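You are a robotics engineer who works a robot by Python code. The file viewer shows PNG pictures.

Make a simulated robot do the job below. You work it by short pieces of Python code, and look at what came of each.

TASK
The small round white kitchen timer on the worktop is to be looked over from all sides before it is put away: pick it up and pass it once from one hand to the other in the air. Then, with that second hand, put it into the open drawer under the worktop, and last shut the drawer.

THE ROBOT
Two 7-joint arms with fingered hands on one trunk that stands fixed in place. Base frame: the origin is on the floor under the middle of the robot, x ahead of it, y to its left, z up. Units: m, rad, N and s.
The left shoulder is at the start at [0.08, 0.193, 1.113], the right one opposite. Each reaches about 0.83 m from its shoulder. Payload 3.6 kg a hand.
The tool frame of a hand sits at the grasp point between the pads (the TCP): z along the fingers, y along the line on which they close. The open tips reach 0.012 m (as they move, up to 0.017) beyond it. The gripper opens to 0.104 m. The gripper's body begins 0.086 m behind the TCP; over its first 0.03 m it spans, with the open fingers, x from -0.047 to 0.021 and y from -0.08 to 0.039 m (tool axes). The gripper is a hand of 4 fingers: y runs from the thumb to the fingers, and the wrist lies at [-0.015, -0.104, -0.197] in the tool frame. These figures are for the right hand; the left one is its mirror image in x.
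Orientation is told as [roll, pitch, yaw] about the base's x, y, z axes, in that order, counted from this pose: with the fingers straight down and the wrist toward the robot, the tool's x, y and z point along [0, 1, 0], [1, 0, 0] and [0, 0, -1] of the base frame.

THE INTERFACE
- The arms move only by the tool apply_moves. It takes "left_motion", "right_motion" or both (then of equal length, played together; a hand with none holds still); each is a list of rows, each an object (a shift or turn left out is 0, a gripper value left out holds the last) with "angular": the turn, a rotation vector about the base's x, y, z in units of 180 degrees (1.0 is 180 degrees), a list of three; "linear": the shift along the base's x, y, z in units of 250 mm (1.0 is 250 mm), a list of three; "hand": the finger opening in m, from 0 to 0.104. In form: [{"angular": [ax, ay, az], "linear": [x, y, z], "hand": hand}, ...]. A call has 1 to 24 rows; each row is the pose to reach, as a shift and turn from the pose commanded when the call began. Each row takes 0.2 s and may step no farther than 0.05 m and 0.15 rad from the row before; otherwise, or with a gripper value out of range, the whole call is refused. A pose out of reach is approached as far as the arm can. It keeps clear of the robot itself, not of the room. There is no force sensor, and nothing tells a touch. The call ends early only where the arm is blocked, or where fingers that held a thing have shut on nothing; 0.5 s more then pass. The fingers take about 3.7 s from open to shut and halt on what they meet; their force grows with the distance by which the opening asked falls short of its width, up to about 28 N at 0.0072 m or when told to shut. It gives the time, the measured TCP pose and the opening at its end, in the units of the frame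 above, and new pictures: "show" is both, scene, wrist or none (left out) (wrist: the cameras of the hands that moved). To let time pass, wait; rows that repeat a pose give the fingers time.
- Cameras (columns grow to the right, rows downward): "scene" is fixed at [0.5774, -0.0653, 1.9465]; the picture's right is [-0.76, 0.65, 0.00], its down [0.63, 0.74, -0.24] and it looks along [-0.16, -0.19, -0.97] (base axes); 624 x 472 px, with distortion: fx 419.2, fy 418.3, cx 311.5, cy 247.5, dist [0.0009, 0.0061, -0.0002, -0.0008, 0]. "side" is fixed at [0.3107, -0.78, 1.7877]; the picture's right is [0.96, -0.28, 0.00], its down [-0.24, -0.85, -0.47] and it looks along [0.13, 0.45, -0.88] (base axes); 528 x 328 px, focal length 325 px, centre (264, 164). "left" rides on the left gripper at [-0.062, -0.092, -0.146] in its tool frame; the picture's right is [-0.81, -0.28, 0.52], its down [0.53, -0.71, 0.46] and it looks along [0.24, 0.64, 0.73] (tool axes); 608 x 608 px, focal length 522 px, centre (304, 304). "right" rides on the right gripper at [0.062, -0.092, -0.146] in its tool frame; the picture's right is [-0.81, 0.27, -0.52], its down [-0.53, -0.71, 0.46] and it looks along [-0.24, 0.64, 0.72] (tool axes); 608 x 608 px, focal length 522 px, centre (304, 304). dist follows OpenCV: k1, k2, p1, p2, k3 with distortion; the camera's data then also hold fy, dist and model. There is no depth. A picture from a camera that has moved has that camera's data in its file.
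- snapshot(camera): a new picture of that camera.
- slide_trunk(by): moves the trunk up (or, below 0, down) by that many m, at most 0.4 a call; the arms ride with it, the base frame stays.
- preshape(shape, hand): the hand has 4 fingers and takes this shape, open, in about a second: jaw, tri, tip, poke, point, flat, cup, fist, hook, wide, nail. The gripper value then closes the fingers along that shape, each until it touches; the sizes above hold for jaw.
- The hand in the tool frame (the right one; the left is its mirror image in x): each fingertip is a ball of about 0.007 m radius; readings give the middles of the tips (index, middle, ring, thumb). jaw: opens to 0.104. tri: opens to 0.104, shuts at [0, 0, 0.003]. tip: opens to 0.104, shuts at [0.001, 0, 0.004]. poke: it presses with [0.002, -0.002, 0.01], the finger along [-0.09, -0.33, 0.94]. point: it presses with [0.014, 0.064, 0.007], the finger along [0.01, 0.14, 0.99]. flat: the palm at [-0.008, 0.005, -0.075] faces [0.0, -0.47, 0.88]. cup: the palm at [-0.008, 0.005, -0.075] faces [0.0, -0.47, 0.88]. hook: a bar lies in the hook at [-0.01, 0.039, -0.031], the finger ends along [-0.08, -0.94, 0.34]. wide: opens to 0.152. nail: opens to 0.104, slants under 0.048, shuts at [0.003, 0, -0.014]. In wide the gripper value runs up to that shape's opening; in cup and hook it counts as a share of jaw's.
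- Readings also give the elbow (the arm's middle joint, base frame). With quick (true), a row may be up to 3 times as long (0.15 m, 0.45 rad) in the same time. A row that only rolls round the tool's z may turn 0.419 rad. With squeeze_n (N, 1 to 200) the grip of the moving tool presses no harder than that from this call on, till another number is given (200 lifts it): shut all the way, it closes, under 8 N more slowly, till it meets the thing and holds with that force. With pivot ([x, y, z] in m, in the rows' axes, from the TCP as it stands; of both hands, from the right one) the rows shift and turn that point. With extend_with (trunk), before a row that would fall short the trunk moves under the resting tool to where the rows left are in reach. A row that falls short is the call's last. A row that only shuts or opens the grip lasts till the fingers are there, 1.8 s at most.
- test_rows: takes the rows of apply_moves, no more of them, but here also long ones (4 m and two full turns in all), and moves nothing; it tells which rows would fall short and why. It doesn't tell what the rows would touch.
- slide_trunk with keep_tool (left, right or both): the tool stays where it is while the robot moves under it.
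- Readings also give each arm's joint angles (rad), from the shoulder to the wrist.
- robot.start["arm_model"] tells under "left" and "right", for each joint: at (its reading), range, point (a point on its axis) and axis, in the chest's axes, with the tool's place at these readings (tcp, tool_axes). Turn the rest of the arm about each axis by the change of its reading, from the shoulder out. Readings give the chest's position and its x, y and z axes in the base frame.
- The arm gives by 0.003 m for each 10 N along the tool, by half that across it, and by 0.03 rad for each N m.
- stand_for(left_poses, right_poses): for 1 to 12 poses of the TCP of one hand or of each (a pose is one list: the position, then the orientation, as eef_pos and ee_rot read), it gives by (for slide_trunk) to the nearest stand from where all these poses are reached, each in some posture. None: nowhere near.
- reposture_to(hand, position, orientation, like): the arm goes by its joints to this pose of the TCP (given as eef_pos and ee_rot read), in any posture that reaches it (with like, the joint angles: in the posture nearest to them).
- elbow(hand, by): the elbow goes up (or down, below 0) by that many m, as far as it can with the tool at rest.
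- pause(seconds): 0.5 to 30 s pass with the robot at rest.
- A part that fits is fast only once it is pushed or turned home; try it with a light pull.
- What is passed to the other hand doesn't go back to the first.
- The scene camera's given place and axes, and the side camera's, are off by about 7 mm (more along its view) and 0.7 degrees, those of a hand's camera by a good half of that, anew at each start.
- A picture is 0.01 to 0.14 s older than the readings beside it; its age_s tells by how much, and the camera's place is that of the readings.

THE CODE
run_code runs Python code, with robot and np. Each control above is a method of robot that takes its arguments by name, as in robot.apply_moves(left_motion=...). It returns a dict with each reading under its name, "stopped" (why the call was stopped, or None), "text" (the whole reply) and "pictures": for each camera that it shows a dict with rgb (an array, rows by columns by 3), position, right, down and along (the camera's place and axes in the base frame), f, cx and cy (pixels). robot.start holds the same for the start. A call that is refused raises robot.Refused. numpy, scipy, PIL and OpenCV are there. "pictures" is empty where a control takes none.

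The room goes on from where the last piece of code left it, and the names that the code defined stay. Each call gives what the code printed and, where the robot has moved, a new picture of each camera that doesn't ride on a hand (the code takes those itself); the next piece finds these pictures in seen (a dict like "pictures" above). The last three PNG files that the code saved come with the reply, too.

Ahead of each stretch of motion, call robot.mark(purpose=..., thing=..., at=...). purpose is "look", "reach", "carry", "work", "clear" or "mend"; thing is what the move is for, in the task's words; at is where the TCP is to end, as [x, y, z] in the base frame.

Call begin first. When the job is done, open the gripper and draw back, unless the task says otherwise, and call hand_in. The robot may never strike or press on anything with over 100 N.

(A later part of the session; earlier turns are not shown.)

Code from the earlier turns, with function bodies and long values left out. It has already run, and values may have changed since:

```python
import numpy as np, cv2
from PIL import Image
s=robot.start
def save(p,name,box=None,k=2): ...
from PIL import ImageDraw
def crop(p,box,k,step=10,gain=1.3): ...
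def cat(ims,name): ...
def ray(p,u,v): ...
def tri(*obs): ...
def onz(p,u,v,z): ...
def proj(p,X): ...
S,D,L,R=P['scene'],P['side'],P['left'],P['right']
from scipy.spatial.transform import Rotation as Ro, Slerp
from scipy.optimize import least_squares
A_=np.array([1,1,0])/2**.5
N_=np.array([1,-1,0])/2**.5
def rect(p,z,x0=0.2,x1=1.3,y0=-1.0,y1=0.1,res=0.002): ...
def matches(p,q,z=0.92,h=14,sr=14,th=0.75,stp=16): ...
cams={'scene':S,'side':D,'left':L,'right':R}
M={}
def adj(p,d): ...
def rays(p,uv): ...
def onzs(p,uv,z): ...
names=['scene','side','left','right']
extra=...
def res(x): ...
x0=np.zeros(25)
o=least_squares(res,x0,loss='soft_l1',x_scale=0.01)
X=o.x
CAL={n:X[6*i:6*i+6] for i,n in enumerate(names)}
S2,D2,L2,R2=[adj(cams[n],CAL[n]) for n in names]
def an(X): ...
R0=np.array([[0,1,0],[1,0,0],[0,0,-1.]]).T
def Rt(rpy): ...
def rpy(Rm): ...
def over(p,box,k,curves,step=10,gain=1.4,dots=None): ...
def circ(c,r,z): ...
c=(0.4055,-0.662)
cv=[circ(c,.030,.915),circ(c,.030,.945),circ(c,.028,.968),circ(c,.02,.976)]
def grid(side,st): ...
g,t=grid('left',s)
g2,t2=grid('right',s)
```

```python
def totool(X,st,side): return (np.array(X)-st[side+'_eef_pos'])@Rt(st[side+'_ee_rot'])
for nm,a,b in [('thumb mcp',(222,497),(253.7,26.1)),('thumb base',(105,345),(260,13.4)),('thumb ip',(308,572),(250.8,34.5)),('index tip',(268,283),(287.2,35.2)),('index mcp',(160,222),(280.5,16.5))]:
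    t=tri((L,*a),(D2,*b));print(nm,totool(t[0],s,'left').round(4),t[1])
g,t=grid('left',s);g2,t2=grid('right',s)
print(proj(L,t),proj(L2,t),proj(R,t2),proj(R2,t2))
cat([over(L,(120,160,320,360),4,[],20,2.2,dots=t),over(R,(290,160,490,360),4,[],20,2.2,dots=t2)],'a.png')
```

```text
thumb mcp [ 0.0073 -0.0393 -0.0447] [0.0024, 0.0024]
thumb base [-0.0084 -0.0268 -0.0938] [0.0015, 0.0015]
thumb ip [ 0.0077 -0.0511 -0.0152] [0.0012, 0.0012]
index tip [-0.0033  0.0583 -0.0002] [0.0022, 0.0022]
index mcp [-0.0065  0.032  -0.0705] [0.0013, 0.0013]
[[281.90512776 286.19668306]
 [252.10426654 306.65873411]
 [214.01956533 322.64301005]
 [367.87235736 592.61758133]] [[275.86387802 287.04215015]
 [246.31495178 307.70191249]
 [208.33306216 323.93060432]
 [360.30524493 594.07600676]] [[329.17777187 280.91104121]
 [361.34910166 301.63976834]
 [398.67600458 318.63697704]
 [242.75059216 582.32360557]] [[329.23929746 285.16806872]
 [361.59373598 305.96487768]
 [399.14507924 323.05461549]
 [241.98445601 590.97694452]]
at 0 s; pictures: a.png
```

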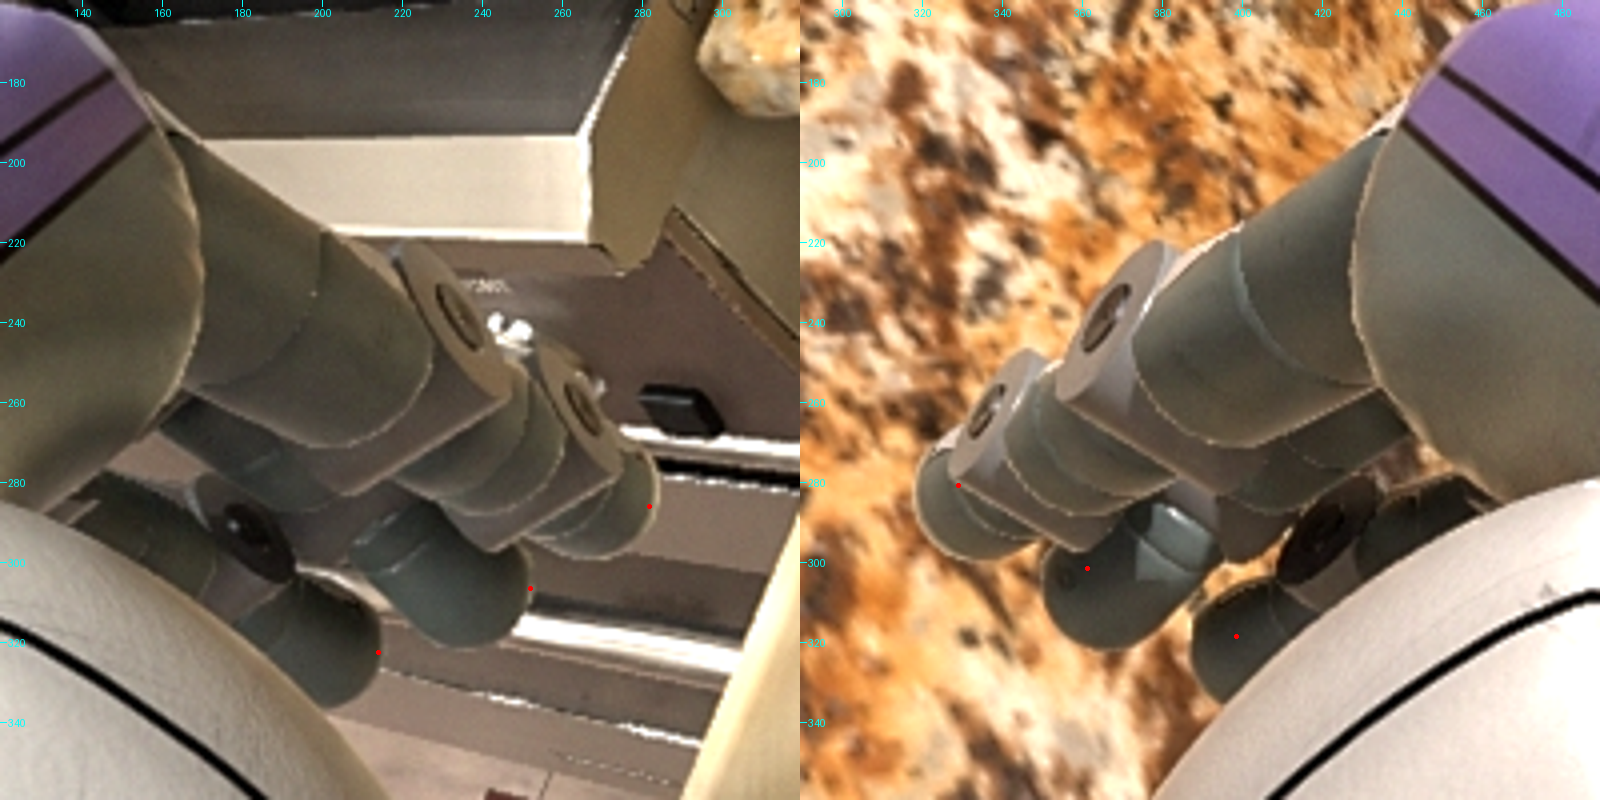

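```python
TIP=np.array([[0.0058,0.0584,0.0029],[-0.0111,0.0593,0.0039],[-0.0284,0.0598,-0.0002],[0,-0.0593,0.0024]])
MX=np.array([-1,1,1.])
def w(st,side,pts): return np.array(st[side+'_eef_pos'])+np.atleast_2d(pts)@Rt(st[side+'_ee_rot']).T
known=[('left',w(s,'left',TIP[:3]*MX),[(267.5,282.5),(235.5,305),(198,320)],1.5),('right',w(s,'right',TIP[:3]),[(335,283),(367,305.5),(404,321)],1.5),
('side',w(s,'left',TIP[[0,3]]*MX),[(286.8,33.3),(246.7,39.7)],1.),('scene',w(s,'right',TIP[[0,3]]),[(241.5,178),(281.5,145)],1.2),('side',w(s,'right',TIP[[2,3]]),[(285.3,181.5),(233.5,184.5)],1.2)]
def res2(x):
    r=[res(x)]
    for n,Wp,uv,sg in known:
        i=names.index(n);r.append(((proj(adj(cams[n],x[6*i:6*i+6]),Wp)-(0 if n=='scene' else .5)-uv)/sg).ravel())
    return np.concatenate(r)
o=least_squares(res2,X,loss='soft_l1',x_scale=0.01);X=o.x;print(X[:24].reshape(4,6).round(4),X[24],o.fun[-24:].round(1))
CAL={n:X[6*i:6*i+6] for i,n in enumerate(names)}
def cal(p,n):
    q=adj(p,CAL[n])
    if n!='scene': q['cx']-=.5;q['cy']-=.5
    return q
S2,D2,L2,R2=[cal(cams[n],n) for n in names]
for nm,ob in [('timer top',((S2,210.3,125.5),(D2,286.2,270.7))),('front top right outer',((S2,324,155),(D2,195.3,224.3))),('box top right',((S2,313.5,170.5),(D2,210.5,222))),('box top left',((S2,290.5,454),(D2,313,64.5))),('floor left',((S2,285,441),(D2,312.5,84.5))),('post',((S2,323.8,334.5),(L2,574,540))),('front top left',((D2,313,49),(L2,236.5,370)))]:
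    t=tri(*ob);print(nm,t,an(t[0]))
for uv in [(236,190),(205,420),(220,310)]: print('edge',an(onz(S2,*uv,X[24])))
for z in [.73,.74,.75,.76]:
    print(z,[float(an(onz(c,*uv,z))[0]) for c,uv in [(L2,(403,229)),(L2,(346,378)),(S2,(207,435)),(S2,(284,441)),(D2,(312.5,84.5)),(D2,(350,99.5))]])
c=(0.4045,-0.660);zt=X[24]
cv=[circ(c,.029,zt),circ(c,.030,zt+.033),circ(c,.028,zt+.056),circ(c,.02,zt+.063)]
cat([over(S2,(190,110,235,155),10,cv),over(D2,(263,250,308,295),10,cv),over(R2,(380,520,560,608),4,cv)],'a.png')
```

```text
[[ 0.0007  0.0026  0.0066  0.0005 -0.0012 -0.0017]
 [ 0.0004 -0.0029  0.     -0.0063  0.0046 -0.004 ]
 [ 0.0059  0.0009  0.0051  0.0002 -0.0027  0.005 ]
 [-0.0023 -0.0003  0.0065  0.0051 -0.0001 -0.0007]] 0.9107653277248308 [-0.1  0.1  0.4 -0.4 -0.   0.8 -0.1 -0.1 -0.5 -0.6  0.4  0.2  0.1  0.6
  0.8  0.3  0.3  0.6 -0.1  0.4 -0.3  0.6  0.2  0.1]
timer top (array([ 0.407 , -0.6631,  0.9759]), [0.0006, 0.0006]) [-0.1811  0.7567  0.9759]
front top right outer (array([ 0.2034, -0.4512,  0.8686]), [0.0007, 0.0007]) [-0.1752  0.4629  0.8686]
box top right (array([ 0.2458, -0.4455,  0.8365]), [0.0001, 0.0001]) [-0.1412  0.4888  0.8365]
box top left (array([0.7702, 0.0837, 0.8271]), [0.0011, 0.0011]) [0.6038 0.4854 0.8271]
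floor left (array([0.7765, 0.0631, 0.7304]), [0.0026, 0.0026]) [0.5937 0.5044 0.7304]
post (array([ 0.5206, -0.0807,  0.7783]), [0.0, 0.0]) [0.3111 0.4252 0.7783]
front top left (array([0.7771, 0.1234, 0.8694]), [0.0001, 0.0001]) [0.6367 0.4622 0.8694]
edge [-0.0359  0.6847  0.9108]
edge [0.5303 0.6858 0.9108]
edge [0.2785 0.685  0.9108]
0.73 [0.5945, 0.595, 0.5964, 0.5951, 0.5928, 0.5959]
0.74 [0.5878, 0.5883, 0.5945, 0.5932, 0.5841, 0.5871]
0.75 [0.5813, 0.5817, 0.5926, 0.5913, 0.5754, 0.5784]
0.76 [0.5747, 0.5752, 0.5906, 0.5893, 0.5667, 0.5696]
at 0 s; pictures: a.png
```

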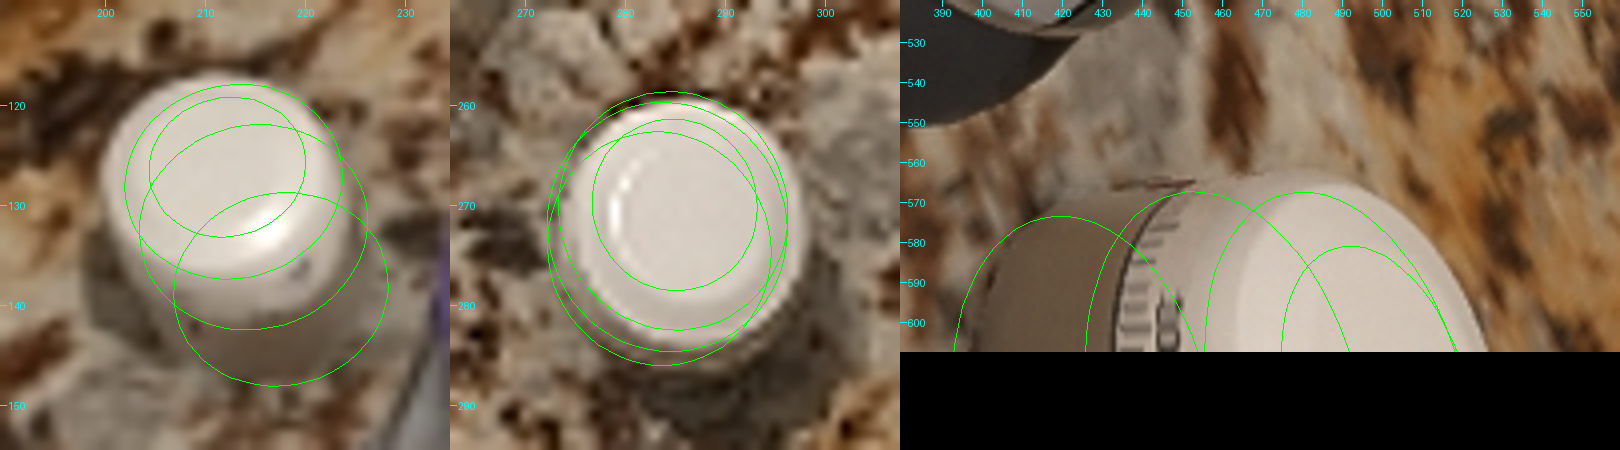

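```python
def seg(a,b,ra,rb,n):
    t=np.linspace(0,1,n)[:,None];return np.c_[np.array(a)*(1-t)+np.array(b)*t,ra*(1-t)+rb*t]
H_=np.array([0,.602,.7985]);WR=np.array([-.015,-.104,-.197])
def hand(wd,side,full=True):
    y=wd/2+.007;Sp=[]
    for base,tip,Ln in [((.012,.031,-.074),(.006,y,.004),.084),((-.012,.034,-.074),(-.011,y,.004),.093),((-.036,.031,-.075),(-.028,y,0),.088)]:
        base=np.array(base);tip=np.array(tip);d=tip-base;l=np.linalg.norm(d);u=d/l;nrm=np.array([0,u[2],-u[1]])
        b=np.sqrt(max(Ln**2-l**2,0))*.42
        p1=base+.47*d+b*nrm;p2=base+.78*d+.7*b*nrm
        Sp+=[seg(base,p1,.01,.0095,5),seg(p1,p2,.009,.0085,4),seg(p2,tip,.008,.007,3)]
    base=np.array([.004,-.025,-.096]);tip=np.array([0,-y,.003]);d=tip-base;l=np.linalg.norm(d);u=d/l;nrm=-np.array([0,u[2],-u[1]])
    b=np.sqrt(max(.105**2-l**2,0))*.42;p1=base+.5*d+b*nrm+[-.004,0,0];p2=base+.8*d+.7*b*nrm+[-.003,0,0]
    Sp+=[seg(base,p1,.016,.012,6),seg(p1,p2,.010,.0095,4),seg(p2,tip,.009,.0075,3)]
    for x in [-.031,-.018,-.005,.007]: Sp.append(seg((x,-.05,-.125),(x,.024,-.084),.018,.016,8))
    if full:
        Sp.append(seg(WR,WR+.07*H_,.052,.036,4));Sp.append(seg((.068,-.102,-.158),WR+.06*H_,.022,.01,5))
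    Sp=np.vstack(Sp)
    if side=='left': Sp[:,0]*=-1
    return Sp
def place(Sp,p,Rm): return np.c_[Sp[:,:3]@Rm.T+p,Sp[:,3]]
from scipy.spatial.distance import cdist
def clr(a,b): return (cdist(a[:,:3],b[:,:3])-a[:,3:]-b[:,3]).min()
def rot(ax,deg): return Ro.from_euler(ax,deg,degrees=True).as_matrix()
# timer frame: origin at bottom centre, right hand approaches along +X
def gR(th,h,dx=0,pitch=0):
    Rm=rot('z',-90)@rot('x',th)@R0@rot('x',pitch);return np.array([dx,0,h]),Rm
def gL(psi,th,pitch,h,ox=.004):
    Rm=rot('z',psi)@rot('x',th)@R0@rot('x',pitch);return np.array([0,0,h])-Rm@[ox,0,.003],Rm
HRc,HRo,HLc,HLo=hand(.058,'right'),hand(.078,'right'),hand(.058,'left'),hand(.078,'left')
out=[]
for thR in [0,20,40,55,70,80]:
    pR,RR=gR(thR,.038,-.003);a=place(HRc,pR,RR);ao=place(HRo,pR,RR);best=[]
    for psi in range(-180,180,10):
        for thL in range(-70,71,10):
            for pt in [-10,0,10]:
                pL,RL=gL(psi,thL,pt,.040)
                c=min(clr(a,place(HLo,pL,RL)),clr(ao,place(HLc,pL,RL)),clr(a,place(HLc,pL,RL)))
                best.append((round(c,4),psi,thL,pt))
    best.sort(reverse=True)
    print(thR,[tuple(map(float,b)) for b in best[:5]]);print('    |thL|<=30',[tuple(map(float,b)) for b in best if abs(b[2])<=30][:5]);print('    opp',[tuple(map(float,b)) for b in best if abs(b[1])>90][:5])
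```

```text
0 [(0.0123, -10.0, -70.0, -10.0), (0.0119, 0.0, -70.0, 0.0), (0.011, 10.0, -70.0, 10.0), (0.0109, 20.0, -70.0, 10.0), (0.0099, 10.0, -70.0, 0.0)]
    |thL|<=30 [(-0.0116, 90.0, 30.0, 10.0), (-0.0136, 80.0, 30.0, 10.0), (-0.0138, 40.0, 30.0, 10.0), (-0.014, 70.0, 30.0, -10.0), (-0.0145, 60.0, 30.0, 0.0)]
    opp [(0.0096, -180.0, 70.0, 10.0), (0.0084, -170.0, 70.0, 0.0), (0.0081, -150.0, 70.0, -10.0), (0.0076, -160.0, 70.0, 0.0), (0.0075, -160.0, 70.0, -10.0)]
20 [(0.0077, 10.0, -70.0, -10.0), (0.0059, 40.0, -70.0, 10.0), (0.005, 30.0, -70.0, 0.0), (0.0043, -160.0, 70.0, 10.0), (0.004, 20.0, -70.0, -10.0)]
    |thL|<=30 [(-0.0116, 90.0, 20.0, 10.0), (-0.012, 90.0, 10.0, 10.0), (-0.0126, 50.0, 30.0, -10.0), (-0.0127, -80.0, -30.0, 10.0), (-0.0127, -110.0, -20.0, 10.0)]
    opp [(0.0043, -160.0, 70.0, 10.0), (0.0038, -150.0, 70.0, 0.0), (0.003, -140.0, 70.0, -10.0), (0.0025, -170.0, 70.0, 10.0), (0.0007, -160.0, 70.0, 0.0)]
40 [(0.0005, -20.0, 0.0, 10.0), (-0.0001, -10.0, 0.0, 10.0), (-0.002, 10.0, -10.0, 10.0), (-0.0024, -30.0, 0.0, 10.0), (-0.0027, -30.0, 10.0, 10.0)]
    |thL|<=30 [(0.0005, -20.0, 0.0, 10.0), (-0.0001, -10.0, 0.0, 10.0), (-0.002, 10.0, -10.0, 10.0), (-0.0024, -30.0, 0.0, 10.0), (-0.0027, -30.0, 10.0, 10.0)]
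    opp [(-0.0092, 100.0, 50.0, -10.0), (-0.0097, 100.0, 40.0, -10.0), (-0.0098, 100.0, 60.0, -10.0), (-0.0099, 100.0, 70.0, -10.0), (-0.0102, 100.0, 70.0, 0.0)]
55 [(0.0118, 0.0, -10.0, 10.0), (0.0107, -10.0, 0.0, 10.0), (0.0092, 10.0, -10.0, 10.0), (0.0091, 0.0, 0.0, 10.0), (0.0084, -20.0, 10.0, 10.0)]
    |thL|<=30 [(0.0118, 0.0, -10.0, 10.0), (0.0107, -10.0, 0.0, 10.0), (0.0092, 10.0, -10.0, 10.0), (0.0091, 0.0, 0.0, 10.0), (0.0084, -20.0, 10.0, 10.0)]
    opp [(-0.0034, 170.0, 10.0, -10.0), (-0.0039, -170.0, 20.0, -10.0), (-0.0043, -180.0, 10.0, -10.0), (-0.0047, -180.0, 20.0, -10.0), (-0.006, 160.0, 10.0, -10.0)]
70 [(0.0169, 0.0, -10.0, 10.0), (0.0165, -10.0, 10.0, 10.0), (0.0162, 10.0, -20.0, 10.0), (0.0155, 0.0, 0.0, 10.0), (0.0149, -10.0, 0.0, 10.0)]
    |thL|<=30 [(0.0169, 0.0, -10.0, 10.0), (0.0165, -10.0, 10.0, 10.0), (0.0162, 10.0, -20.0, 10.0), (0.0155, 0.0, 0.0, 10.0), (0.0149, -10.0, 0.0, 10.0)]
    opp [(0.0025, -180.0, 20.0, -10.0), (0.0018, 170.0, 10.0, -10.0), (0.0016, 160.0, 0.0, -10.0), (0.0015, -170.0, 30.0, -10.0), (0.0008, 170.0, 0.0, -10.0)]
80 [(0.0216, 0.0, -10.0, 10.0), (0.0201, -10.0, 10.0, 10.0), (0.0193, 0.0, 0.0, 10.0), (0.0188, -10.0, 0.0, 10.0), (0.0181, 0.0, -20.0, 10.0)]
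    |thL|<=30 [(0.0216, 0.0, -10.0, 10.0), (0.0201, -10.0, 10.0, 10.0), (0.0193, 0.0, 0.0, 10.0), (0.0188, -10.0, 0.0, 10.0), (0.0181, 0.0, -20.0, 10.0)]
    opp [(0.0063, 170.0, 10.0, -10.0), (0.0061, -180.0, 20.0, -10.0), (0.0054, 170.0, 0.0, -10.0), (0.0045, -170.0, 30.0, -10.0), (0.0044, 160.0, -10.0, -10.0)]
at 0 s; pictures: none, as the robot has not moved
```

```python
AM=s['arm_model']
def rv(ax,a):
    K=np.array([[0,-ax[2],ax[1]],[ax[2],0,-ax[0]],[-ax[1],ax[0],0]]);return np.eye(3)+np.sin(a)*K+(1-np.cos(a))*K@K
AMn={k:{kk:np.array(vv,float) for kk,vv in v.items()} for k,v in AM.items()}
for m in AMn.values(): m['axis']/=np.linalg.norm(m['axis'],axis=1)[:,None]
def fk(side,q,st):
    m=AMn[side];Rm=np.array(st['chest axes']).T;t=np.array(st['chest position']);pts=[];axs=[]
    for i in range(7):
        p=m['point'][i];pts.append(Rm@p+t);axs.append(Rm@m['axis'][i]);Q=rv(m['axis'][i],q[i]-m['at'][i]);t=t+Rm@(p-Q@p);Rm=Rm@Q
    return Rm@m['tcp']+t,Rm@m['tool_axes'].T,np.array(pts),np.array(axs)
def ik(side,p,Rm,q,st,n=40):
    q=np.array(q,float);rg=AMn[side]['range']
    for _ in range(n):
        P_,R_,pts,axs=fk(side,q,st);e=np.r_[p-P_,.3*Ro.from_matrix(Rm@R_.T).as_rotvec()]
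        if np.linalg.norm(e)<2e-4:break
        J=np.r_[np.cross(axs,P_-pts).T,.3*axs.T];dq=J.T@np.linalg.solve(J@J.T+1e-4*np.eye(6),e);dq*=min(1,.3/abs(dq).max());q=np.clip(q+dq,rg[:,0],rg[:,1])
    return q,np.linalg.norm(e)
for sd in ['left','right']:
    f=fk(sd,s[sd+'_joint angles'],s);print(f[0].round(3),f[2].round(3).tolist())
pR,RR=gR(75,.038,-.003);a=place(HRc,pR,RR);ao=place(HRo,pR,RR)
for pt in [0,8]:
  print('pitch',pt)
  for thL in [-20,-10,0,10,20]:
    row=[]
    for psi in range(-50,41,10):
        pL,RL=gL(psi,thL,pt,.040);row.append(int(1000*min(clr(a,place(HLo,pL,RL)),clr(ao,place(HLc,pL,RL)),clr(a,place(HLc,pL,RL)))))
    print(thL,row)
def AN(a,n,z): return a*A_+n*N_+[0,0,z]
def pose(p,Rm): return [float(v) for v in np.r_[p,rpy(Rm)]]
for yaw in [-45,-20,0,20,45]:
    for a_ in [.2,.3]:
        r=robot.stand_for(left_poses=[pose(AN(a_,.58,.772),rot('z',yaw)@R0)]);print(yaw,a_,r['text'])
for pt in [-30,-50,-70]:
    r=robot.stand_for(left_poses=[pose(AN(.22,.665,.785),rot('z',-45)@rot('y',pt)@R0)]);print('push',pt,r['text'])
for az in [0,20,45]:
    print(az,robot.stand_for(right_poses=[pose([.406,-.662,.955],rot('z',az-90)@rot('x',75)@R0)])['text'])
```

```text
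[ 0.537 -0.043  1.128] [[0.079, 0.125, 1.113], [0.079, 0.193, 1.113], [0.164, 0.214, 1.146], [0.367, 0.237, 1.23], [0.406, 0.157, 1.267], [0.433, -0.028, 1.326], [0.466, -0.028, 1.282]]
[ 0.393 -0.455  1.082] [[0.079, -0.125, 1.113], [0.079, -0.193, 1.113], [0.047, -0.271, 1.154], [-0.0, -0.461, 1.254], [0.093, -0.482, 1.271], [0.288, -0.47, 1.279], [0.321, -0.47, 1.235]]
pitch 0
-20 [-7, -3, 0, 2, 7, 13, 13, 8, 1, -3]
-10 [-6, -2, 1, 4, 9, 15, 12, 5, 0, -5]
0 [-5, -1, 2, 6, 12, 14, 9, 2, -2, -6]
10 [-5, 0, 3, 8, 15, 11, 5, 0, -5, -8]
20 [-5, 0, 4, 10, 12, 6, 1, -2, -7, -9]
pitch 8
-20 [-6, 0, 3, 6, 9, 14, 17, 10, 4, 0]
-10 [-5, 0, 4, 8, 13, 18, 14, 8, 2, -1]
0 [-5, 0, 6, 10, 16, 16, 11, 5, 0, -2]
10 [-4, 1, 7, 12, 18, 13, 7, 2, -1, -5]
20 [-4, 2, 8, 14, 14, 9, 3, -1, -3, -7]
-45 0.2 by: -0.2
-45 0.3 by: -0.2
-20 0.2 by: -0.2
-20 0.3 by: -0.2
0 0.2 by: None
0 0.3 by: -0.2
20 0.2 by: None
20 0.3 by: None
45 0.2 by: None
45 0.3 by: None
push -30 by: -0.3
push -50 by: -0.3
push -70 by: -0.3
0 by: 0.0
20 by: 0.0
45 by: -0.1
at 0 s; pictures: scene, side
```

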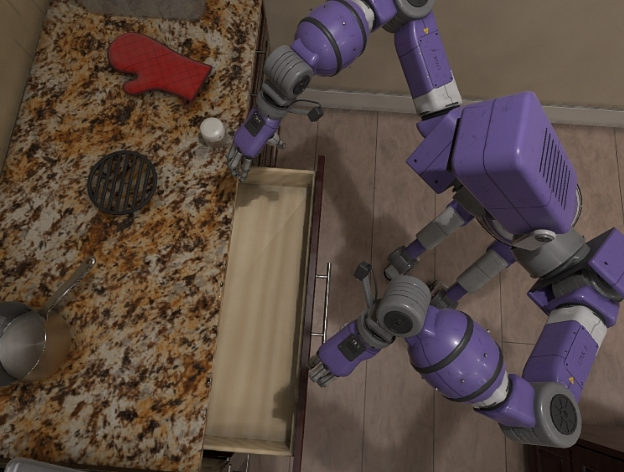

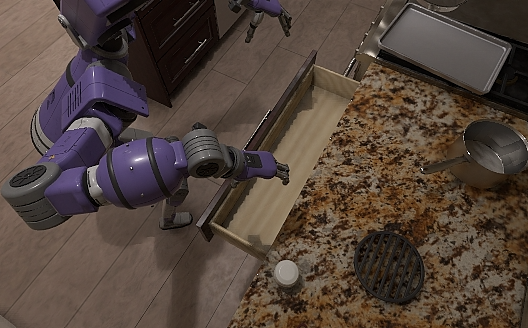

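```python
print('wall',an(onz(S2,400,114,0)),an(onz(S2,600,130,0)),'mitt',an(onz(S2,192,100,.92)),an(onz(S2,211,67,.92)))
def arm(side,q,st):
    P_,R_,pts,axs=fk(side,q,st);sh,el,wr=pts[1],pts[3],pts[5];f=pts[4]
    return np.vstack([seg(sh,el,.05,.05,6),np.r_[el,.065][None],seg(el,f,.05,.045,3),seg(f+(wr-f)*.35,f+(wr-f)*.55,.06,.06,2),seg(f,wr,.04,.045,5)])
def tool(st,side): return np.array(st[side+'_eef_pos']),Rt(st[side+'_ee_rot'])
def follow(side,poses,q,st):
    qs=[]
    for p,Rm in poses:
        q,e=ik(side,p,Rm,q,st);qs.append(q)
    return qs,e
def lin(a,b,n):
    sl=Slerp([0,1],Ro.from_matrix([a[1],b[1]]));return [(a[0]*(1-t)+b[0]*t,sl(t).as_matrix()) for t in np.linspace(0,1,n+1)[1:]]
def rows(cur,poses,hands=None):
    out=[]
    for i,(p,Rm) in enumerate(poses):
        r={'linear':[float(v) for v in (p-cur[0])/.25],'angular':[float(v) for v in Ro.from_matrix(Rm@cur[1].T).as_rotvec()/np.pi]}
        if hands is not None and hands[i] is not None: r['hand']=float(hands[i])
        out.append(r)
    return out
T0=np.array([.406,-.662,.917]);AZ=15
GR=gR(75,.038,-.003);GL=gL(-8,3,6,.040)
def comp(p,Rm,g): return p+Rm@g[0],Rm@g[1]
pick=comp(T0,rot('z',AZ),GR)
qp=follow('right',lin(tool(s,'right'),pick,10),s['right_joint angles'],s)[0][-1];print(qp.round(2),fk('right',qp,s)[2][3])
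res_=[]
for pos in [(.50,-.22,1.02),(.52,-.15,1.02),(.46,-.15,1.02),(.55,-.2,1.02)]:
  for az in [20,35,50,65]:
    for tl in [0,20,35,50]:
        Rm=rot('x',-tl)@rot('z',az);hr=comp(np.array(pos),Rm,GR);hl=comp(np.array(pos),Rm,GL)
        qr,er=follow('right',lin(pick,hr,5),qp,s);ql,el=follow('left',lin(tool(s,'left'),hl,5),s['left_joint angles'],s);qr=qr[-1];ql=ql[-1]
        if max(er,el)>.001: continue
        mg=min(np.minimum(q-AMn[sd]['range'][:,0],AMn[sd]['range'][:,1]-q).min() for sd,q in [('left',ql),('right',qr)])
        c_=min(clr(arm('left',ql,s),np.vstack([arm('right',qr,s),place(HRc,*hr)])),clr(arm('right',qr,s),place(HLc,*hl)))
        print(pos,az,tl,'marg %.2f clr %.3f'%(mg,c_),qr.round(1),ql.round(1))
```

```text
wall [-0.8759  0.0927  0.    ] [-0.8631 -0.9318  0.    ] mitt [-0.2861  0.8357  0.92  ] [-0.3946  0.798   0.92  ]
[ 2.45  2.14 -2.06  1.65  2.66 -0.03  0.13] [-0.05552325 -0.46933576  1.05410329]
(0.5, -0.22, 1.02) 65 20 marg 0.00 clr 0.083 [ 0.5  2.2 -0.2  2.4  2.9  0.3  0.2] [ 2.4 -0.4 -1.3  0.9 -1.7  1.9 -0.9]
(0.5, -0.22, 1.02) 65 35 marg 0.00 clr 0.083 [ 0.5  2.5 -0.1  2.4  2.9  0.4  0.3] [ 2.3 -0.1 -1.3  1.3 -1.7  1.7 -0.7]
(0.52, -0.15, 1.02) 65 20 marg 0.00 clr 0.083 [0.2 2.5 0.1 2.4 2.9 0.6 0.5] [ 2.4 -0.1 -1.3  1.1 -1.7  1.9 -0.9]
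(0.55, -0.2, 1.02) 20 50 marg 0.00 clr 0.082 [ 2.1  0.8 -1.8  2.4  2.9  2.  -0.9] [ 2.1  0.2 -1.2  1.6 -2.   1.2 -1.3]
(0.55, -0.2, 1.02) 65 20 marg 0.00 clr 0.072 [0.2 2.2 0.1 2.2 2.9 0.4 0.3] [ 2.4 -0.4 -1.4  0.6 -1.8  1.8 -1.1]
at 0 s; pictures: none, as the robot has not moved
```

```python
def iks(side,p,Rm,q,st,n=60):
    # IK with a pull away from joint limits
    q=np.array(q,float);rg=AMn[side]['range'];mid=rg.mean(1);hw=(rg[:,1]-rg[:,0])/2
    for it in range(n):
        P_,R_,pts,axs=fk(side,q,st);e=np.r_[p-P_,.3*Ro.from_matrix(Rm@R_.T).as_rotvec()]
        J=np.r_[np.cross(axs,P_-pts).T,.3*axs.T];Ji=J.T@np.linalg.inv(J@J.T+1e-4*np.eye(6));dq=Ji@e
        if it<n-8:
            u=(q-mid)/hw;nv=np.linalg.svd(J)[2][-1];dq+=nv*(nv@(-.15*u**9))
        dq*=min(1,.3/(abs(dq).max()+1e-9));q=np.clip(q+dq,rg[:,0],rg[:,1])
    return q,np.linalg.norm(e)
def follow(side,poses,q,st,n=20):
    qs=[]
    for p,Rm in poses:
        q,e=iks(side,p,Rm,q,st,n);qs.append(q)
    return qs,e
def marg(sd,q): return np.minimum(q-AMn[sd]['range'][:,0],AMn[sd]['range'][:,1]-q).min()
for AZ in [0,15,30,45]:
    pick=comp(T0,rot('z',AZ),GR);qs,e=follow('right',lin(tool(s,'right'),pick,10),s['right_joint angles'],s);print(AZ,qs[-1].round(2),fk('right',qs[-1],s)[2][3].round(3),round(e,4))
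    print(robot.test_rows(right_motion=rows(tool(s,'right'),lin(tool(s,'right'),pick,4)))['text'])
AZ=30;pick=comp(T0,rot('z',AZ),GR);qp=follow('right',lin(tool(s,'right'),pick,10),s['right_joint angles'],s)[0][-1]
for pos in [(.50,-.2,1.04),(.55,-.12,1.04),(.58,-.2,1.04)]:
  for az in [35,50,65,80,95]:
    for tl in [0,20,40,60]:
        Rm=rot('x',-tl)@rot('z',az);hr=comp(np.array(pos),Rm,GR);hl=comp(np.array(pos),Rm,GL)
        qr,er=follow('right',lin(pick,hr,5),qp,s);ql,el=follow('left',lin(tool(s,'left'),hl,4),s['left_joint angles'],s);qr=qr[-1];ql=ql[-1]
        if max(er,el)>.001: continue
        c_=min(clr(arm('left',ql,s),np.vstack([arm('right',qr,s),place(HRc,*hr)])),clr(arm('right',qr,s),place(HLc,*hl)))
        print(pos,az,tl,'marg %.2f %.2f clr %.3f'%(marg('right',qr),marg('left',ql),c_),qr.round(1),ql.round(1),fk('right',qr,s)[2][3].round(2))
```

```text
0 [ 1.16  2.01 -1.45  1.86  2.47  0.73  0.96] [ 0.022 -0.488  1.202] 0.0
every row is in reach
right fingertips at the last pose, as now bent (base frame): [[0.407, -0.72, 0.96], [0.404, -0.721, 0.943], [0.396, -0.721, 0.928], [0.405, -0.603, 0.954]]
15 [ 2.48  2.15 -2.07  1.65  2.16 -0.05  0.61] [-0.056 -0.468  1.048] 0.0
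every row is in reach
right fingertips at the last pose, as now bent (base frame): [[0.422, -0.718, 0.96], [0.419, -0.719, 0.943], [0.411, -0.722, 0.928], [0.389, -0.605, 0.954]]
30 [ 2.78  2.13 -2.12  1.36  2.48 -0.55  0.1 ] [-0.026 -0.471  1.013] 0.0
every row is in reach
right fingertips at the last pose, as now bent (base frame): [[0.436, -0.711, 0.96], [0.434, -0.714, 0.943], [0.426, -0.718, 0.928], [0.375, -0.611, 0.954]]
45 [ 2.94  1.94 -2.31  0.95  2.74 -0.98 -0.17] [ 0.03  -0.492  1.033] 0.0
every row is in reach
right fingertips at the last pose, as now bent (base frame): [[0.448, -0.702, 0.96], [0.446, -0.705, 0.943], [0.44, -0.711, 0.928], [0.363, -0.621, 0.954]]
(0.5, -0.2, 1.04) 65 20 marg 0.10 0.13 clr 0.083 [ 0.5  2.4 -0.2  2.4  2.5  0.4  0.7] [ 2.6 -0.3 -1.6  0.9 -1.4  1.7 -0.9] [ 0.13 -0.4   1.34]
(0.5, -0.2, 1.04) 80 20 marg 0.31 0.04 clr 0.083 [ 2.   1.5 -1.3  2.2  1.6 -0.6  1.2] [ 2.6 -0.4 -1.7  0.7 -1.2  1.8 -0.8] [ 0.13 -0.5   1.12]
(0.5, -0.2, 1.04) 80 40 marg 0.27 0.40 clr 0.083 [ 1.8  1.3 -0.9  2.2  1.3 -1.1  1.3] [ 2.5  0.  -1.5  1.3 -1.3  1.6 -0.6] [ 0.18 -0.49  1.1 ]
(0.5, -0.2, 1.04) 80 60 marg 0.25 0.65 clr 0.083 [ 1.8  1.  -0.7  2.3  1.1 -1.6  1.2] [ 2.2  0.2 -1.3  1.6 -1.5  1.3 -0.5] [ 0.26 -0.45  1.08]
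(0.5, -0.2, 1.04) 95 40 marg 0.51 0.36 clr 0.083 [ 2.2  1.3 -1.2  2.   1.7 -1.1  0.9] [ 2.5 -0.  -1.5  1.1 -1.2  1.6 -0.4] [ 0.2  -0.48  1.13]
(0.5, -0.2, 1.04) 95 60 marg 0.48 0.62 clr 0.083 [ 2.1  1.  -1.   2.   1.4 -1.5  1. ] [ 2.3  0.2 -1.4  1.5 -1.3  1.3 -0.4] [ 0.26 -0.45  1.12]
(0.55, -0.12, 1.04) 35 20 marg 0.02 0.42 clr 0.064 [ 1.1  0.2 -0.4  2.4  2.8  1.6 -1.7] [ 2.5  0.1 -1.5  1.3 -1.7  1.6 -1.4] [ 0.26 -0.24  0.86]
(0.55, -0.12, 1.04) 35 40 marg 0.10 0.63 clr 0.081 [ 1.1  0.2 -0.5  2.4  2.7  1.7 -1.9] [ 2.3  0.3 -1.3  1.6 -1.7  1.4 -1.2] [ 0.27 -0.24  0.87]
(0.55, -0.12, 1.04) 35 60 marg 0.13 0.73 clr 0.083 [ 1.2  0.3 -0.7  2.4  2.6  1.7 -2.1] [ 2.1  0.5 -1.2  1.8 -1.8  1.1 -1.2] [ 0.29 -0.27  0.89]
(0.55, -0.12, 1.04) 80 20 marg 0.39 0.20 clr 0.083 [ 1.8  1.1 -1.   2.1  1.2 -0.8  1.5] [ 2.6 -0.1 -1.7  0.9 -1.3  1.8 -0.9] [ 0.23 -0.46  1.08]
(0.55, -0.12, 1.04) 95 20 marg 0.63 0.11 clr 0.083 [ 2.2  1.1 -1.5  1.9  1.9 -0.7  0.9] [ 2.6 -0.3 -1.8  0.6 -1.1  1.9 -0.8] [ 0.24 -0.46  1.13]
(0.55, -0.12, 1.04) 95 40 marg 0.64 0.36 clr 0.083 [ 2.1  0.9 -1.2  1.9  1.5 -1.1  1.1] [ 2.5  0.1 -1.6  1.1 -1.2  1.6 -0.6] [ 0.28 -0.43  1.12]
(0.55, -0.12, 1.04) 95 60 marg 0.45 0.59 clr 0.083 [ 2.1  0.7 -1.1  1.8  1.3 -1.6  1.1] [ 2.3  0.4 -1.4  1.4 -1.2  1.4 -0.6] [ 0.33 -0.38  1.12]
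(0.58, -0.2, 1.04) 80 40 marg 0.57 0.21 clr 0.083 [ 2.   1.1 -1.1  1.9  1.3 -1.   1.2] [ 2.4 -0.2 -1.5  0.7 -1.4  1.6 -0.9] [ 0.24 -0.46  1.1 ]
(0.58, -0.2, 1.04) 80 60 marg 0.53 0.52 clr 0.083 [ 1.9  0.9 -0.9  2.   1.1 -1.5  1.1] [ 2.2  0.1 -1.3  1.1 -1.4  1.4 -0.8] [ 0.29 -0.42  1.08]
(0.58, -0.2, 1.04) 95 40 marg 0.74 0.00 clr 0.083 [ 2.2  1.1 -1.3  1.7  1.7 -1.1  0.8] [ 2.5 -0.4 -1.5  0.2 -1.3  1.8 -1. ] [ 0.26 -0.45  1.14]
(0.58, -0.2, 1.04) 95 60 marg 0.59 0.46 clr 0.083 [ 2.2  0.9 -1.2  1.7  1.4 -1.4  0.9] [ 2.3  0.1 -1.3  1.  -1.3  1.4 -0.7] [ 0.3  -0.42  1.14]
at 0 s; pictures: scene, side
```

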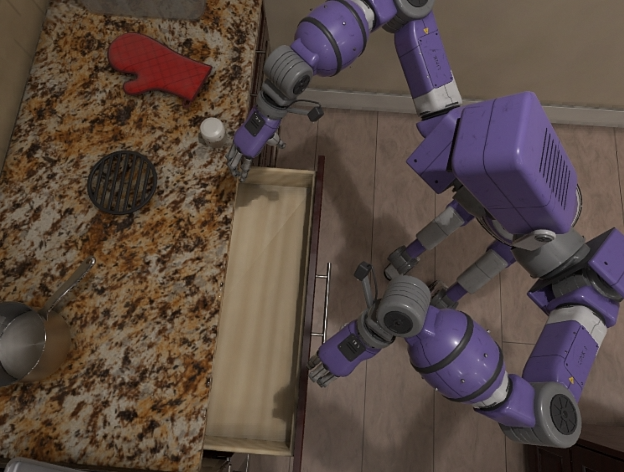

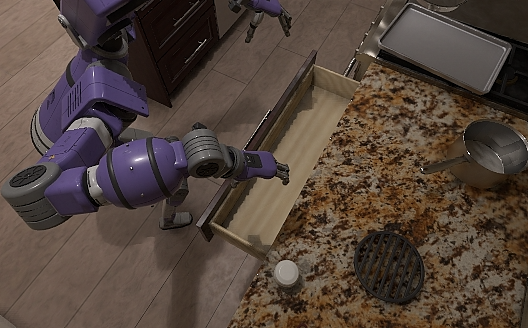

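```python
def sh(g,d): return g[0]+np.array(d),g[1]
def back(g,d): return g[0]-g[1][:,2]*d,g[1]
for AZ in [15,25,35]:
  for pos,az,tl in [((.56,-.2,1.04),80,45),((.55,-.18,1.04),85,40)]:
    pick=comp(T0,rot('z',AZ),GR);pre=sh(back(pick,.05),[0,0,.04]);up=sh(pick,[0,0,.07])
    Rm=rot('x',-tl)@rot('z',az);hr=comp(np.array(pos),Rm,GR);hl=comp(np.array(pos),Rm,GL)
    l0=tool(s,'left')
    r=robot.test_rows(right_motion=rows(tool(s,'right'),[pre,pick,up,hr,hr,back(hr,.08)],[.104,.104,.058,.058,.058,.08]),left_motion=rows(l0,[l0,l0,l0,back(hl,.07),hl,hl],[.104,.104,.104,.08,.08,.058]))
    print(AZ,pos,az,tl,r['text'])
print(r.keys())
```

```text
15 (0.56, -0.2, 1.04) 80 45 every row is in reach
left fingertips at the last pose, as now bent (base frame): [[0.588, -0.14, 1.026], [0.572, -0.135, 1.022], [0.556, -0.127, 1.021], [0.547, -0.207, 1.113]]
right fingertips at the last pose, as now bent (base frame): [[0.604, -0.215, 1.145], [0.604, -0.229, 1.135], [0.603, -0.246, 1.13], [0.488, -0.206, 1.128]]
15 (0.55, -0.18, 1.04) 85 40 every row is in reach
left fingertips at the last pose, as now bent (base frame): [[0.573, -0.117, 1.03], [0.557, -0.113, 1.027], [0.541, -0.107, 1.028], [0.542, -0.194, 1.113]]
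right fingertips at the last pose, as now bent (base frame): [[0.601, -0.201, 1.14], [0.602, -0.214, 1.13], [0.601, -0.23, 1.123], [0.484, -0.198, 1.131]]
25 (0.56, -0.2, 1.04) 80 45 every row is in reach
left fingertips at the last pose, as now bent (base frame): [[0.588, -0.14, 1.026], [0.572, -0.135, 1.022], [0.556, -0.127, 1.021], [0.547, -0.207, 1.113]]
right fingertips at the last pose, as now bent (base frame): [[0.604, -0.215, 1.145], [0.604, -0.229, 1.135], [0.603, -0.246, 1.13], [0.488, -0.206, 1.128]]
25 (0.55, -0.18, 1.04) 85 40 every row is in reach
left fingertips at the last pose, as now bent (base frame): [[0.573, -0.117, 1.03], [0.557, -0.113, 1.027], [0.541, -0.107, 1.028], [0.542, -0.194, 1.113]]
right fingertips at the last pose, as now bent (base frame): [[0.601, -0.201, 1.14], [0.602, -0.214, 1.13], [0.601, -0.23, 1.123], [0.484, -0.198, 1.131]]
35 (0.56, -0.2, 1.04) 80 45 every row is in reach
left fingertips at the last pose, as now bent (base frame): [[0.588, -0.14, 1.026], [0.572, -0.135, 1.022], [0.556, -0.127, 1.021], [0.547, -0.207, 1.113]]
right fingertips at the last pose, as now bent (base frame): [[0.604, -0.215, 1.145], [0.604, -0.229, 1.135], [0.603, -0.246, 1.13], [0.488, -0.206, 1.128]]
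35 (0.55, -0.18, 1.04) 85 40 every row is in reach
left fingertips at the last pose, as now bent (base frame): [[0.573, -0.117, 1.03], [0.557, -0.113, 1.027], [0.541, -0.107, 1.028], [0.542, -0.194, 1.113]]
right fingertips at the last pose, as now bent (base frame): [[0.601, -0.201, 1.14], [0.602, -0.214, 1.13], [0.601, -0.23, 1.123], [0.484, -0.198, 1.131]]
dict_keys(['stopped', 'text', 'every row is in reach', 'left fingertips at the last pose, as now bent (base frame)', 'right fingertips at the last pose, as now bent (base frame)', 'pictures'])
at 0 s; pictures: scene, side
```

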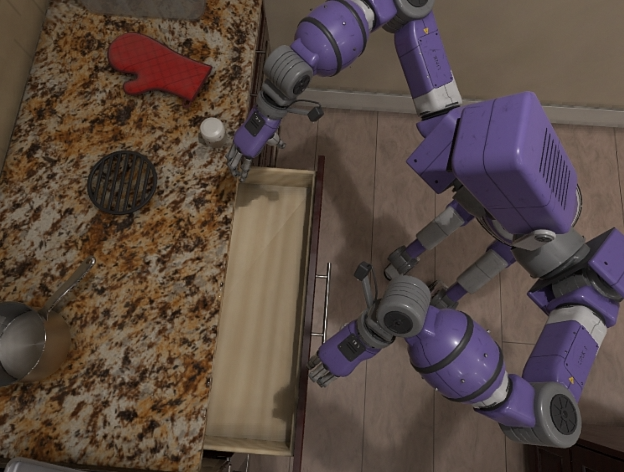

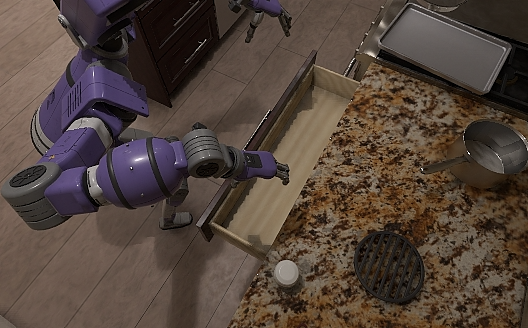

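```python
from math import comb
def ease(n,a=.25):
    t=(np.arange(200)+.5)/200;v=np.minimum(1,np.minimum(t,1-t)/a);v=.15+.85*v;c=np.r_[0,np.cumsum(v)];c/=c[-1]
    return np.interp(np.arange(1,n+1)/n,np.linspace(0,1,201),c)
def bez(a,b,n,ctrl=(),r0=0,r1=1):
    pts=[a[0]]+[np.array(c,float) for c in ctrl]+[b[0]];k=len(pts)-1;sl=Slerp([0,1],Ro.from_matrix([a[1],b[1]]))
    return [(sum(comb(k,i)*t**i*(1-t)**(k-i)*p for i,p in enumerate(pts)),sl(np.clip((t-r0)/(r1-r0),0,1)).as_matrix()) for t in ease(n)]
def steps(cur,ps):
    ps=[cur]+list(ps);return max(np.linalg.norm(b[0]-a[0]) for a,b in zip(ps,ps[1:])),max(Ro.from_matrix(b[1]@a[1].T).magnitude() for a,b in zip(ps,ps[1:]))
def cylclr(Sp,p,Rm=np.eye(3),r=.0295,h=.063):
    q=(Sp[:,:3]-p)@Rm;d=np.c_[np.hypot(q[:,0],q[:,1])-r,abs(q[:,2]-h/2)-h/2]
    return (np.linalg.norm(np.maximum(d,0),axis=1)+np.minimum(d.max(1),0)-Sp[:,3]).min()
def boxclr(Sp,lo,hi):
    q=np.c_[Sp[:,:3]@A_,Sp[:,:3]@N_,Sp[:,2]];lo=np.array(lo);hi=np.array(hi);d=abs(q-(lo+hi)/2)-(hi-lo)/2
    return (np.linalg.norm(np.maximum(d,0),axis=1)+np.minimum(d.max(1),0)-Sp[:,3]).min()
BOX={'top':([-.87,.685,.885],[.64,1.3,.92]),'cab':([-.87,.69,0],[.64,1.3,.72]),'front':([-.177,.46,.68],[.635,.482,.88]),'wall':([-.145,.48,.72],[.605,.497,.842])}
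def room(Sp): return {k:round(float(boxclr(Sp,*v)),3) for k,v in BOX.items()}
AZ=25;pick=comp(T0,rot('z',AZ),GR);pre=sh(back(pick,.05),[0,0,.025])
CUR={'left':(tool(s,'left')[0],R0.copy()),'right':(tool(s,'right')[0],R0.copy())}
path=bez(CUR['right'],pre,16,[(.33,-.60,1.09),(.315,-.70,1.05)])
print(steps(CUR['right'],path),pre[0])
Hw=hand(.104,'right');cl=[round(cylclr(place(Hw,*g),T0),3) for g in path];print(np.array(cl),room(np.vstack([place(Hw,*g) for g in path])))
def go(left=None,right=None,lh=None,rh=None,**kw):
    a={}
    if left is not None: a['left_motion']=rows(CUR['left'],left,lh)
    if right is not None: a['right_motion']=rows(CUR['right'],right,rh)
    r=robot.apply_moves(**a,**kw)
    for sd,pp in [('left',left),('right',right)]:
        if pp is not None:
            CUR[sd]=pp[-1];t=tool(r,sd);print(sd,'err',(t[0]-pp[-1][0]).round(4),Ro.from_matrix(t[1]@pp[-1][1].T).as_rotvec().round(3))
    print('stopped:',r['stopped']);print(r['text']);return r
t=robot.test_rows(right_motion=rows(CUR['right'],path));print(t['text'])
if min(cl)>.015 and 'every row' in t['text']:
    robot.mark(purpose='reach',thing='kitchen timer',at=[float(v) for v in pick[0]])
    r1=go(right=path,show='wrist');save(r1['pictures']['right'],'a.png',k=1.6)
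```

```text
(np.float64(0.03068268647256178), 0.13298241902996363) [ 0.35950977 -0.68367875  0.99294095]
[0.17  0.156 0.136 0.115 0.097 0.087 0.079 0.07  0.063 0.059 0.057 0.052
 0.048 0.045 0.042 0.041] {'top': 0.039, 'cab': 0.239, 'front': 0.206, 'wall': 0.238}
every row is in reach
right fingertips at the last pose, as now bent (base frame): [[0.388, -0.734, 0.998], [0.385, -0.737, 0.981], [0.378, -0.74, 0.966], [0.336, -0.629, 0.992]]
right err [-0.0005  0.0002 -0.0017] [-0.001 -0.004 -0.004]
stopped: None
clock: 3.6
left_eef_pos: [0.5365, -0.0439, 1.1288]
left_ee_rot: [0.002, 0.001, 0.0]
left_gripper_width: 0.1038
left_shape: jaw
left_fingertips: [[-0.0058, 0.0582, 0.0031], [0.0106, 0.0592, 0.0043], [0.0281, 0.0599, 0.0001], [0.0006, -0.059, 0.0023]]
left_joint angles: [2.489, 0.232, -1.34, 1.562, -1.85, 1.726, -1.866]
left_elbow: [0.367, 0.2369, 1.2334]
right_eef_pos: [0.359, -0.6835, 0.9912]
right_ee_rot: [1.312, -0.003, -1.138]
right_gripper_width: 0.1035
right_shape: jaw
right_fingertips: [[0.0058, 0.058, 0.0025], [-0.0117, 0.0596, 0.0035], [-0.029, 0.0595, -0.0008], [-0.0001, -0.0589, 0.0027]]
right_joint angles: [2.56, 2.197, -1.908, 1.447, 2.48, -0.513, 0.201]
right_elbow: [-0.0625, -0.4607, 1.0378]
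right joints allow a turn about the tool's z of: [1.745, -0.524]
trunk travel left (down, up): [-0.345, 0.191]
chest position: [0.0631, -0.0007, 1.1246]
chest axes: [[0.8495, 0.0, -0.5275], [0.0, 1.0, 0.0001], [0.5275, 0.0, 0.8495]]
at 4 s; pictures: scene, side, a.png
```

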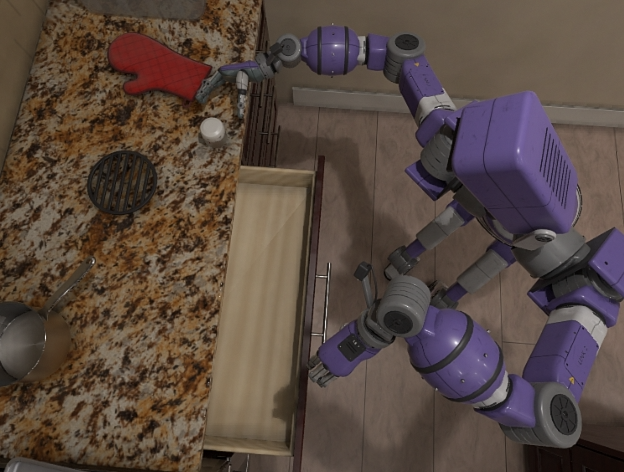

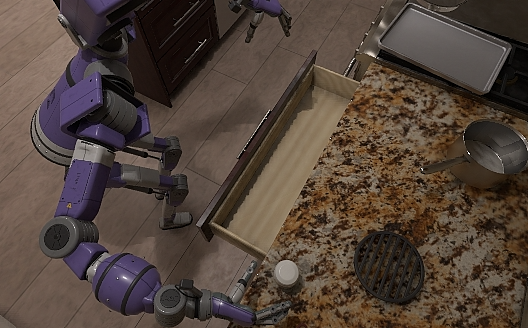

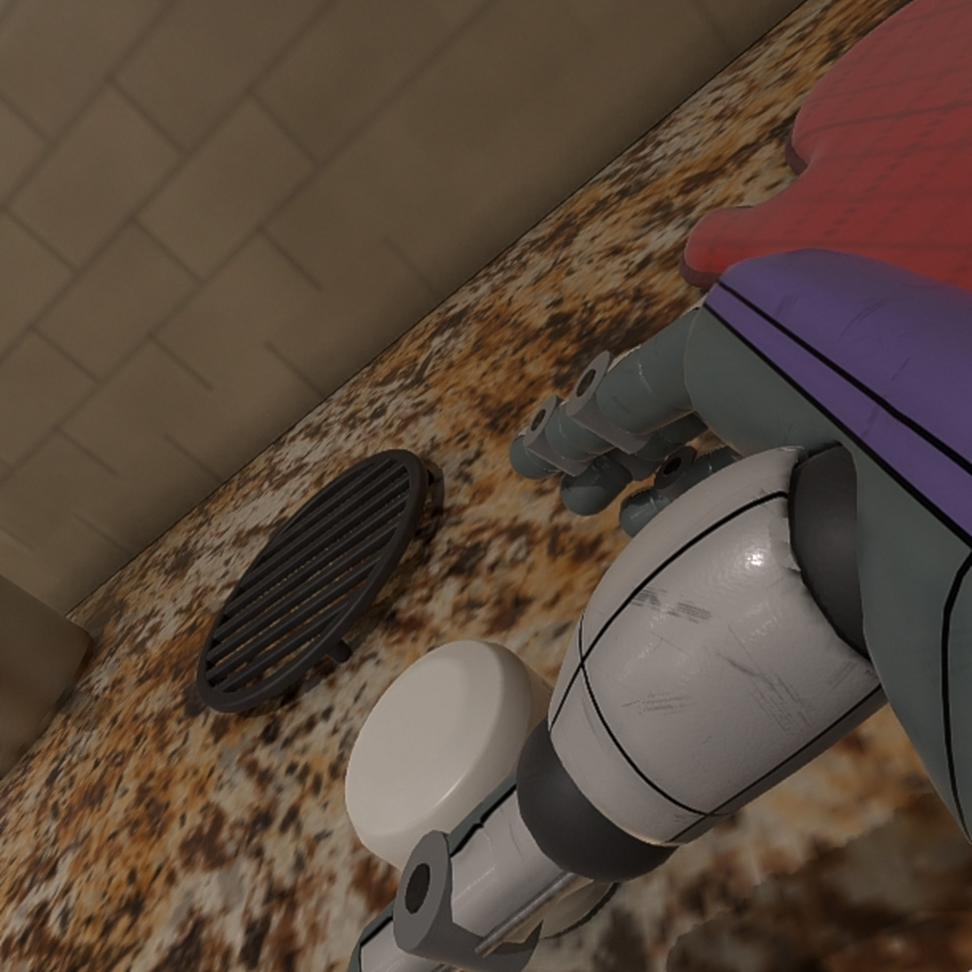

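```python
rr=robot.snapshot(camera='right');Rb=rr['pictures']['right'];Sb=seen['scene'];Db=seen['side']
Mb=[]
for n,p in [('scene',Sb),('side',Db),('right',R)]:
    m=matches(cal(p,n),cal(Rb,'right'),z=X[24],th=.7,stp=10);Mb.append((n,p,m));print(n,len(m),np.median([k[3] for k in m],0) if m else None)
def res3(x,kn=True):
    r=[res2(x) if kn else res(x)];Cb=adj(Rb,x[18:24])
    for n,p,m in Mb:
        if not m: continue
        i=names.index(n);Wp=onzs(adj(p,x[6*i:6*i+6]),[k[0] for k in m],x[24]);r.append(((proj(Cb,Wp)-.5-[k[1] for k in m])/1.).ravel())
    return np.concatenate(r)
for kn in [False,True]:
    o=least_squares(res3,X,loss='soft_l1',x_scale=0.01,args=(kn,));print(o.x[:24].reshape(4,6).round(4),o.x[24],np.median(abs(o.fun[-100:])),np.sqrt(np.linalg.inv(o.jac.T@o.jac)[24,24]))
X=o.x;CAL={n:X[6*i:6*i+6] for i,n in enumerate(names)}
c=(0.4068,-0.662);zt=X[24]
cv=[circ(c,.029,zt),circ(c,.030,zt+.035),circ(c,.0285,zt+.056),circ(c,.02,zt+.064)]
cat([over(cal(Sb,'scene'),(190,110,235,155),10,cv),over(cal(Db,'side'),(263,250,308,295),10,cv),over(cal(R,'right'),(380,520,560,608),4,cv)],'a.png')
cat([over(cal(Rb,'right'),(190,370,430,608),4,cv)],'b.png')
cat([over(cal(Sb,'scene'),(180,20,320,150),5,[],dots=w(r1,'right',TIP)),over(cal(Db,'side'),(190,240,310,328),6,[],dots=w(r1,'right',TIP))],'c.png')
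```

```text
scene 238 [-0.00118214 -0.00017609  0.        ]
side 175 [-0.00086257 -0.00044935  0.        ]
right 34 [-0.00042844 -0.00069922  0.        ]
[[ 0.0035  0.0043  0.0004  0.001  -0.0019 -0.002 ]
 [-0.0002 -0.005  -0.0056 -0.0067  0.004  -0.0044]
 [ 0.0021  0.0018  0.0035 -0.0006 -0.0025  0.0051]
 [-0.0028 -0.0011  0.0036  0.0051 -0.0001 -0.0018]] 0.9111065940398713 0.15084256005823704 0.0015911826575618114
[[ 0.001   0.0035  0.0053  0.0007 -0.0017 -0.0023]
 [ 0.0013 -0.0029 -0.0014 -0.0065  0.0042 -0.0047]
 [ 0.006   0.0009  0.0059 -0.0003 -0.0037  0.0043]
 [-0.0022 -0.0004  0.0067  0.0051 -0.0004 -0.0018]] 0.9097384499349215 0.13548235635559536 0.0005599881965009096
at 4 s; pictures: a.png, b.png, c.png
```

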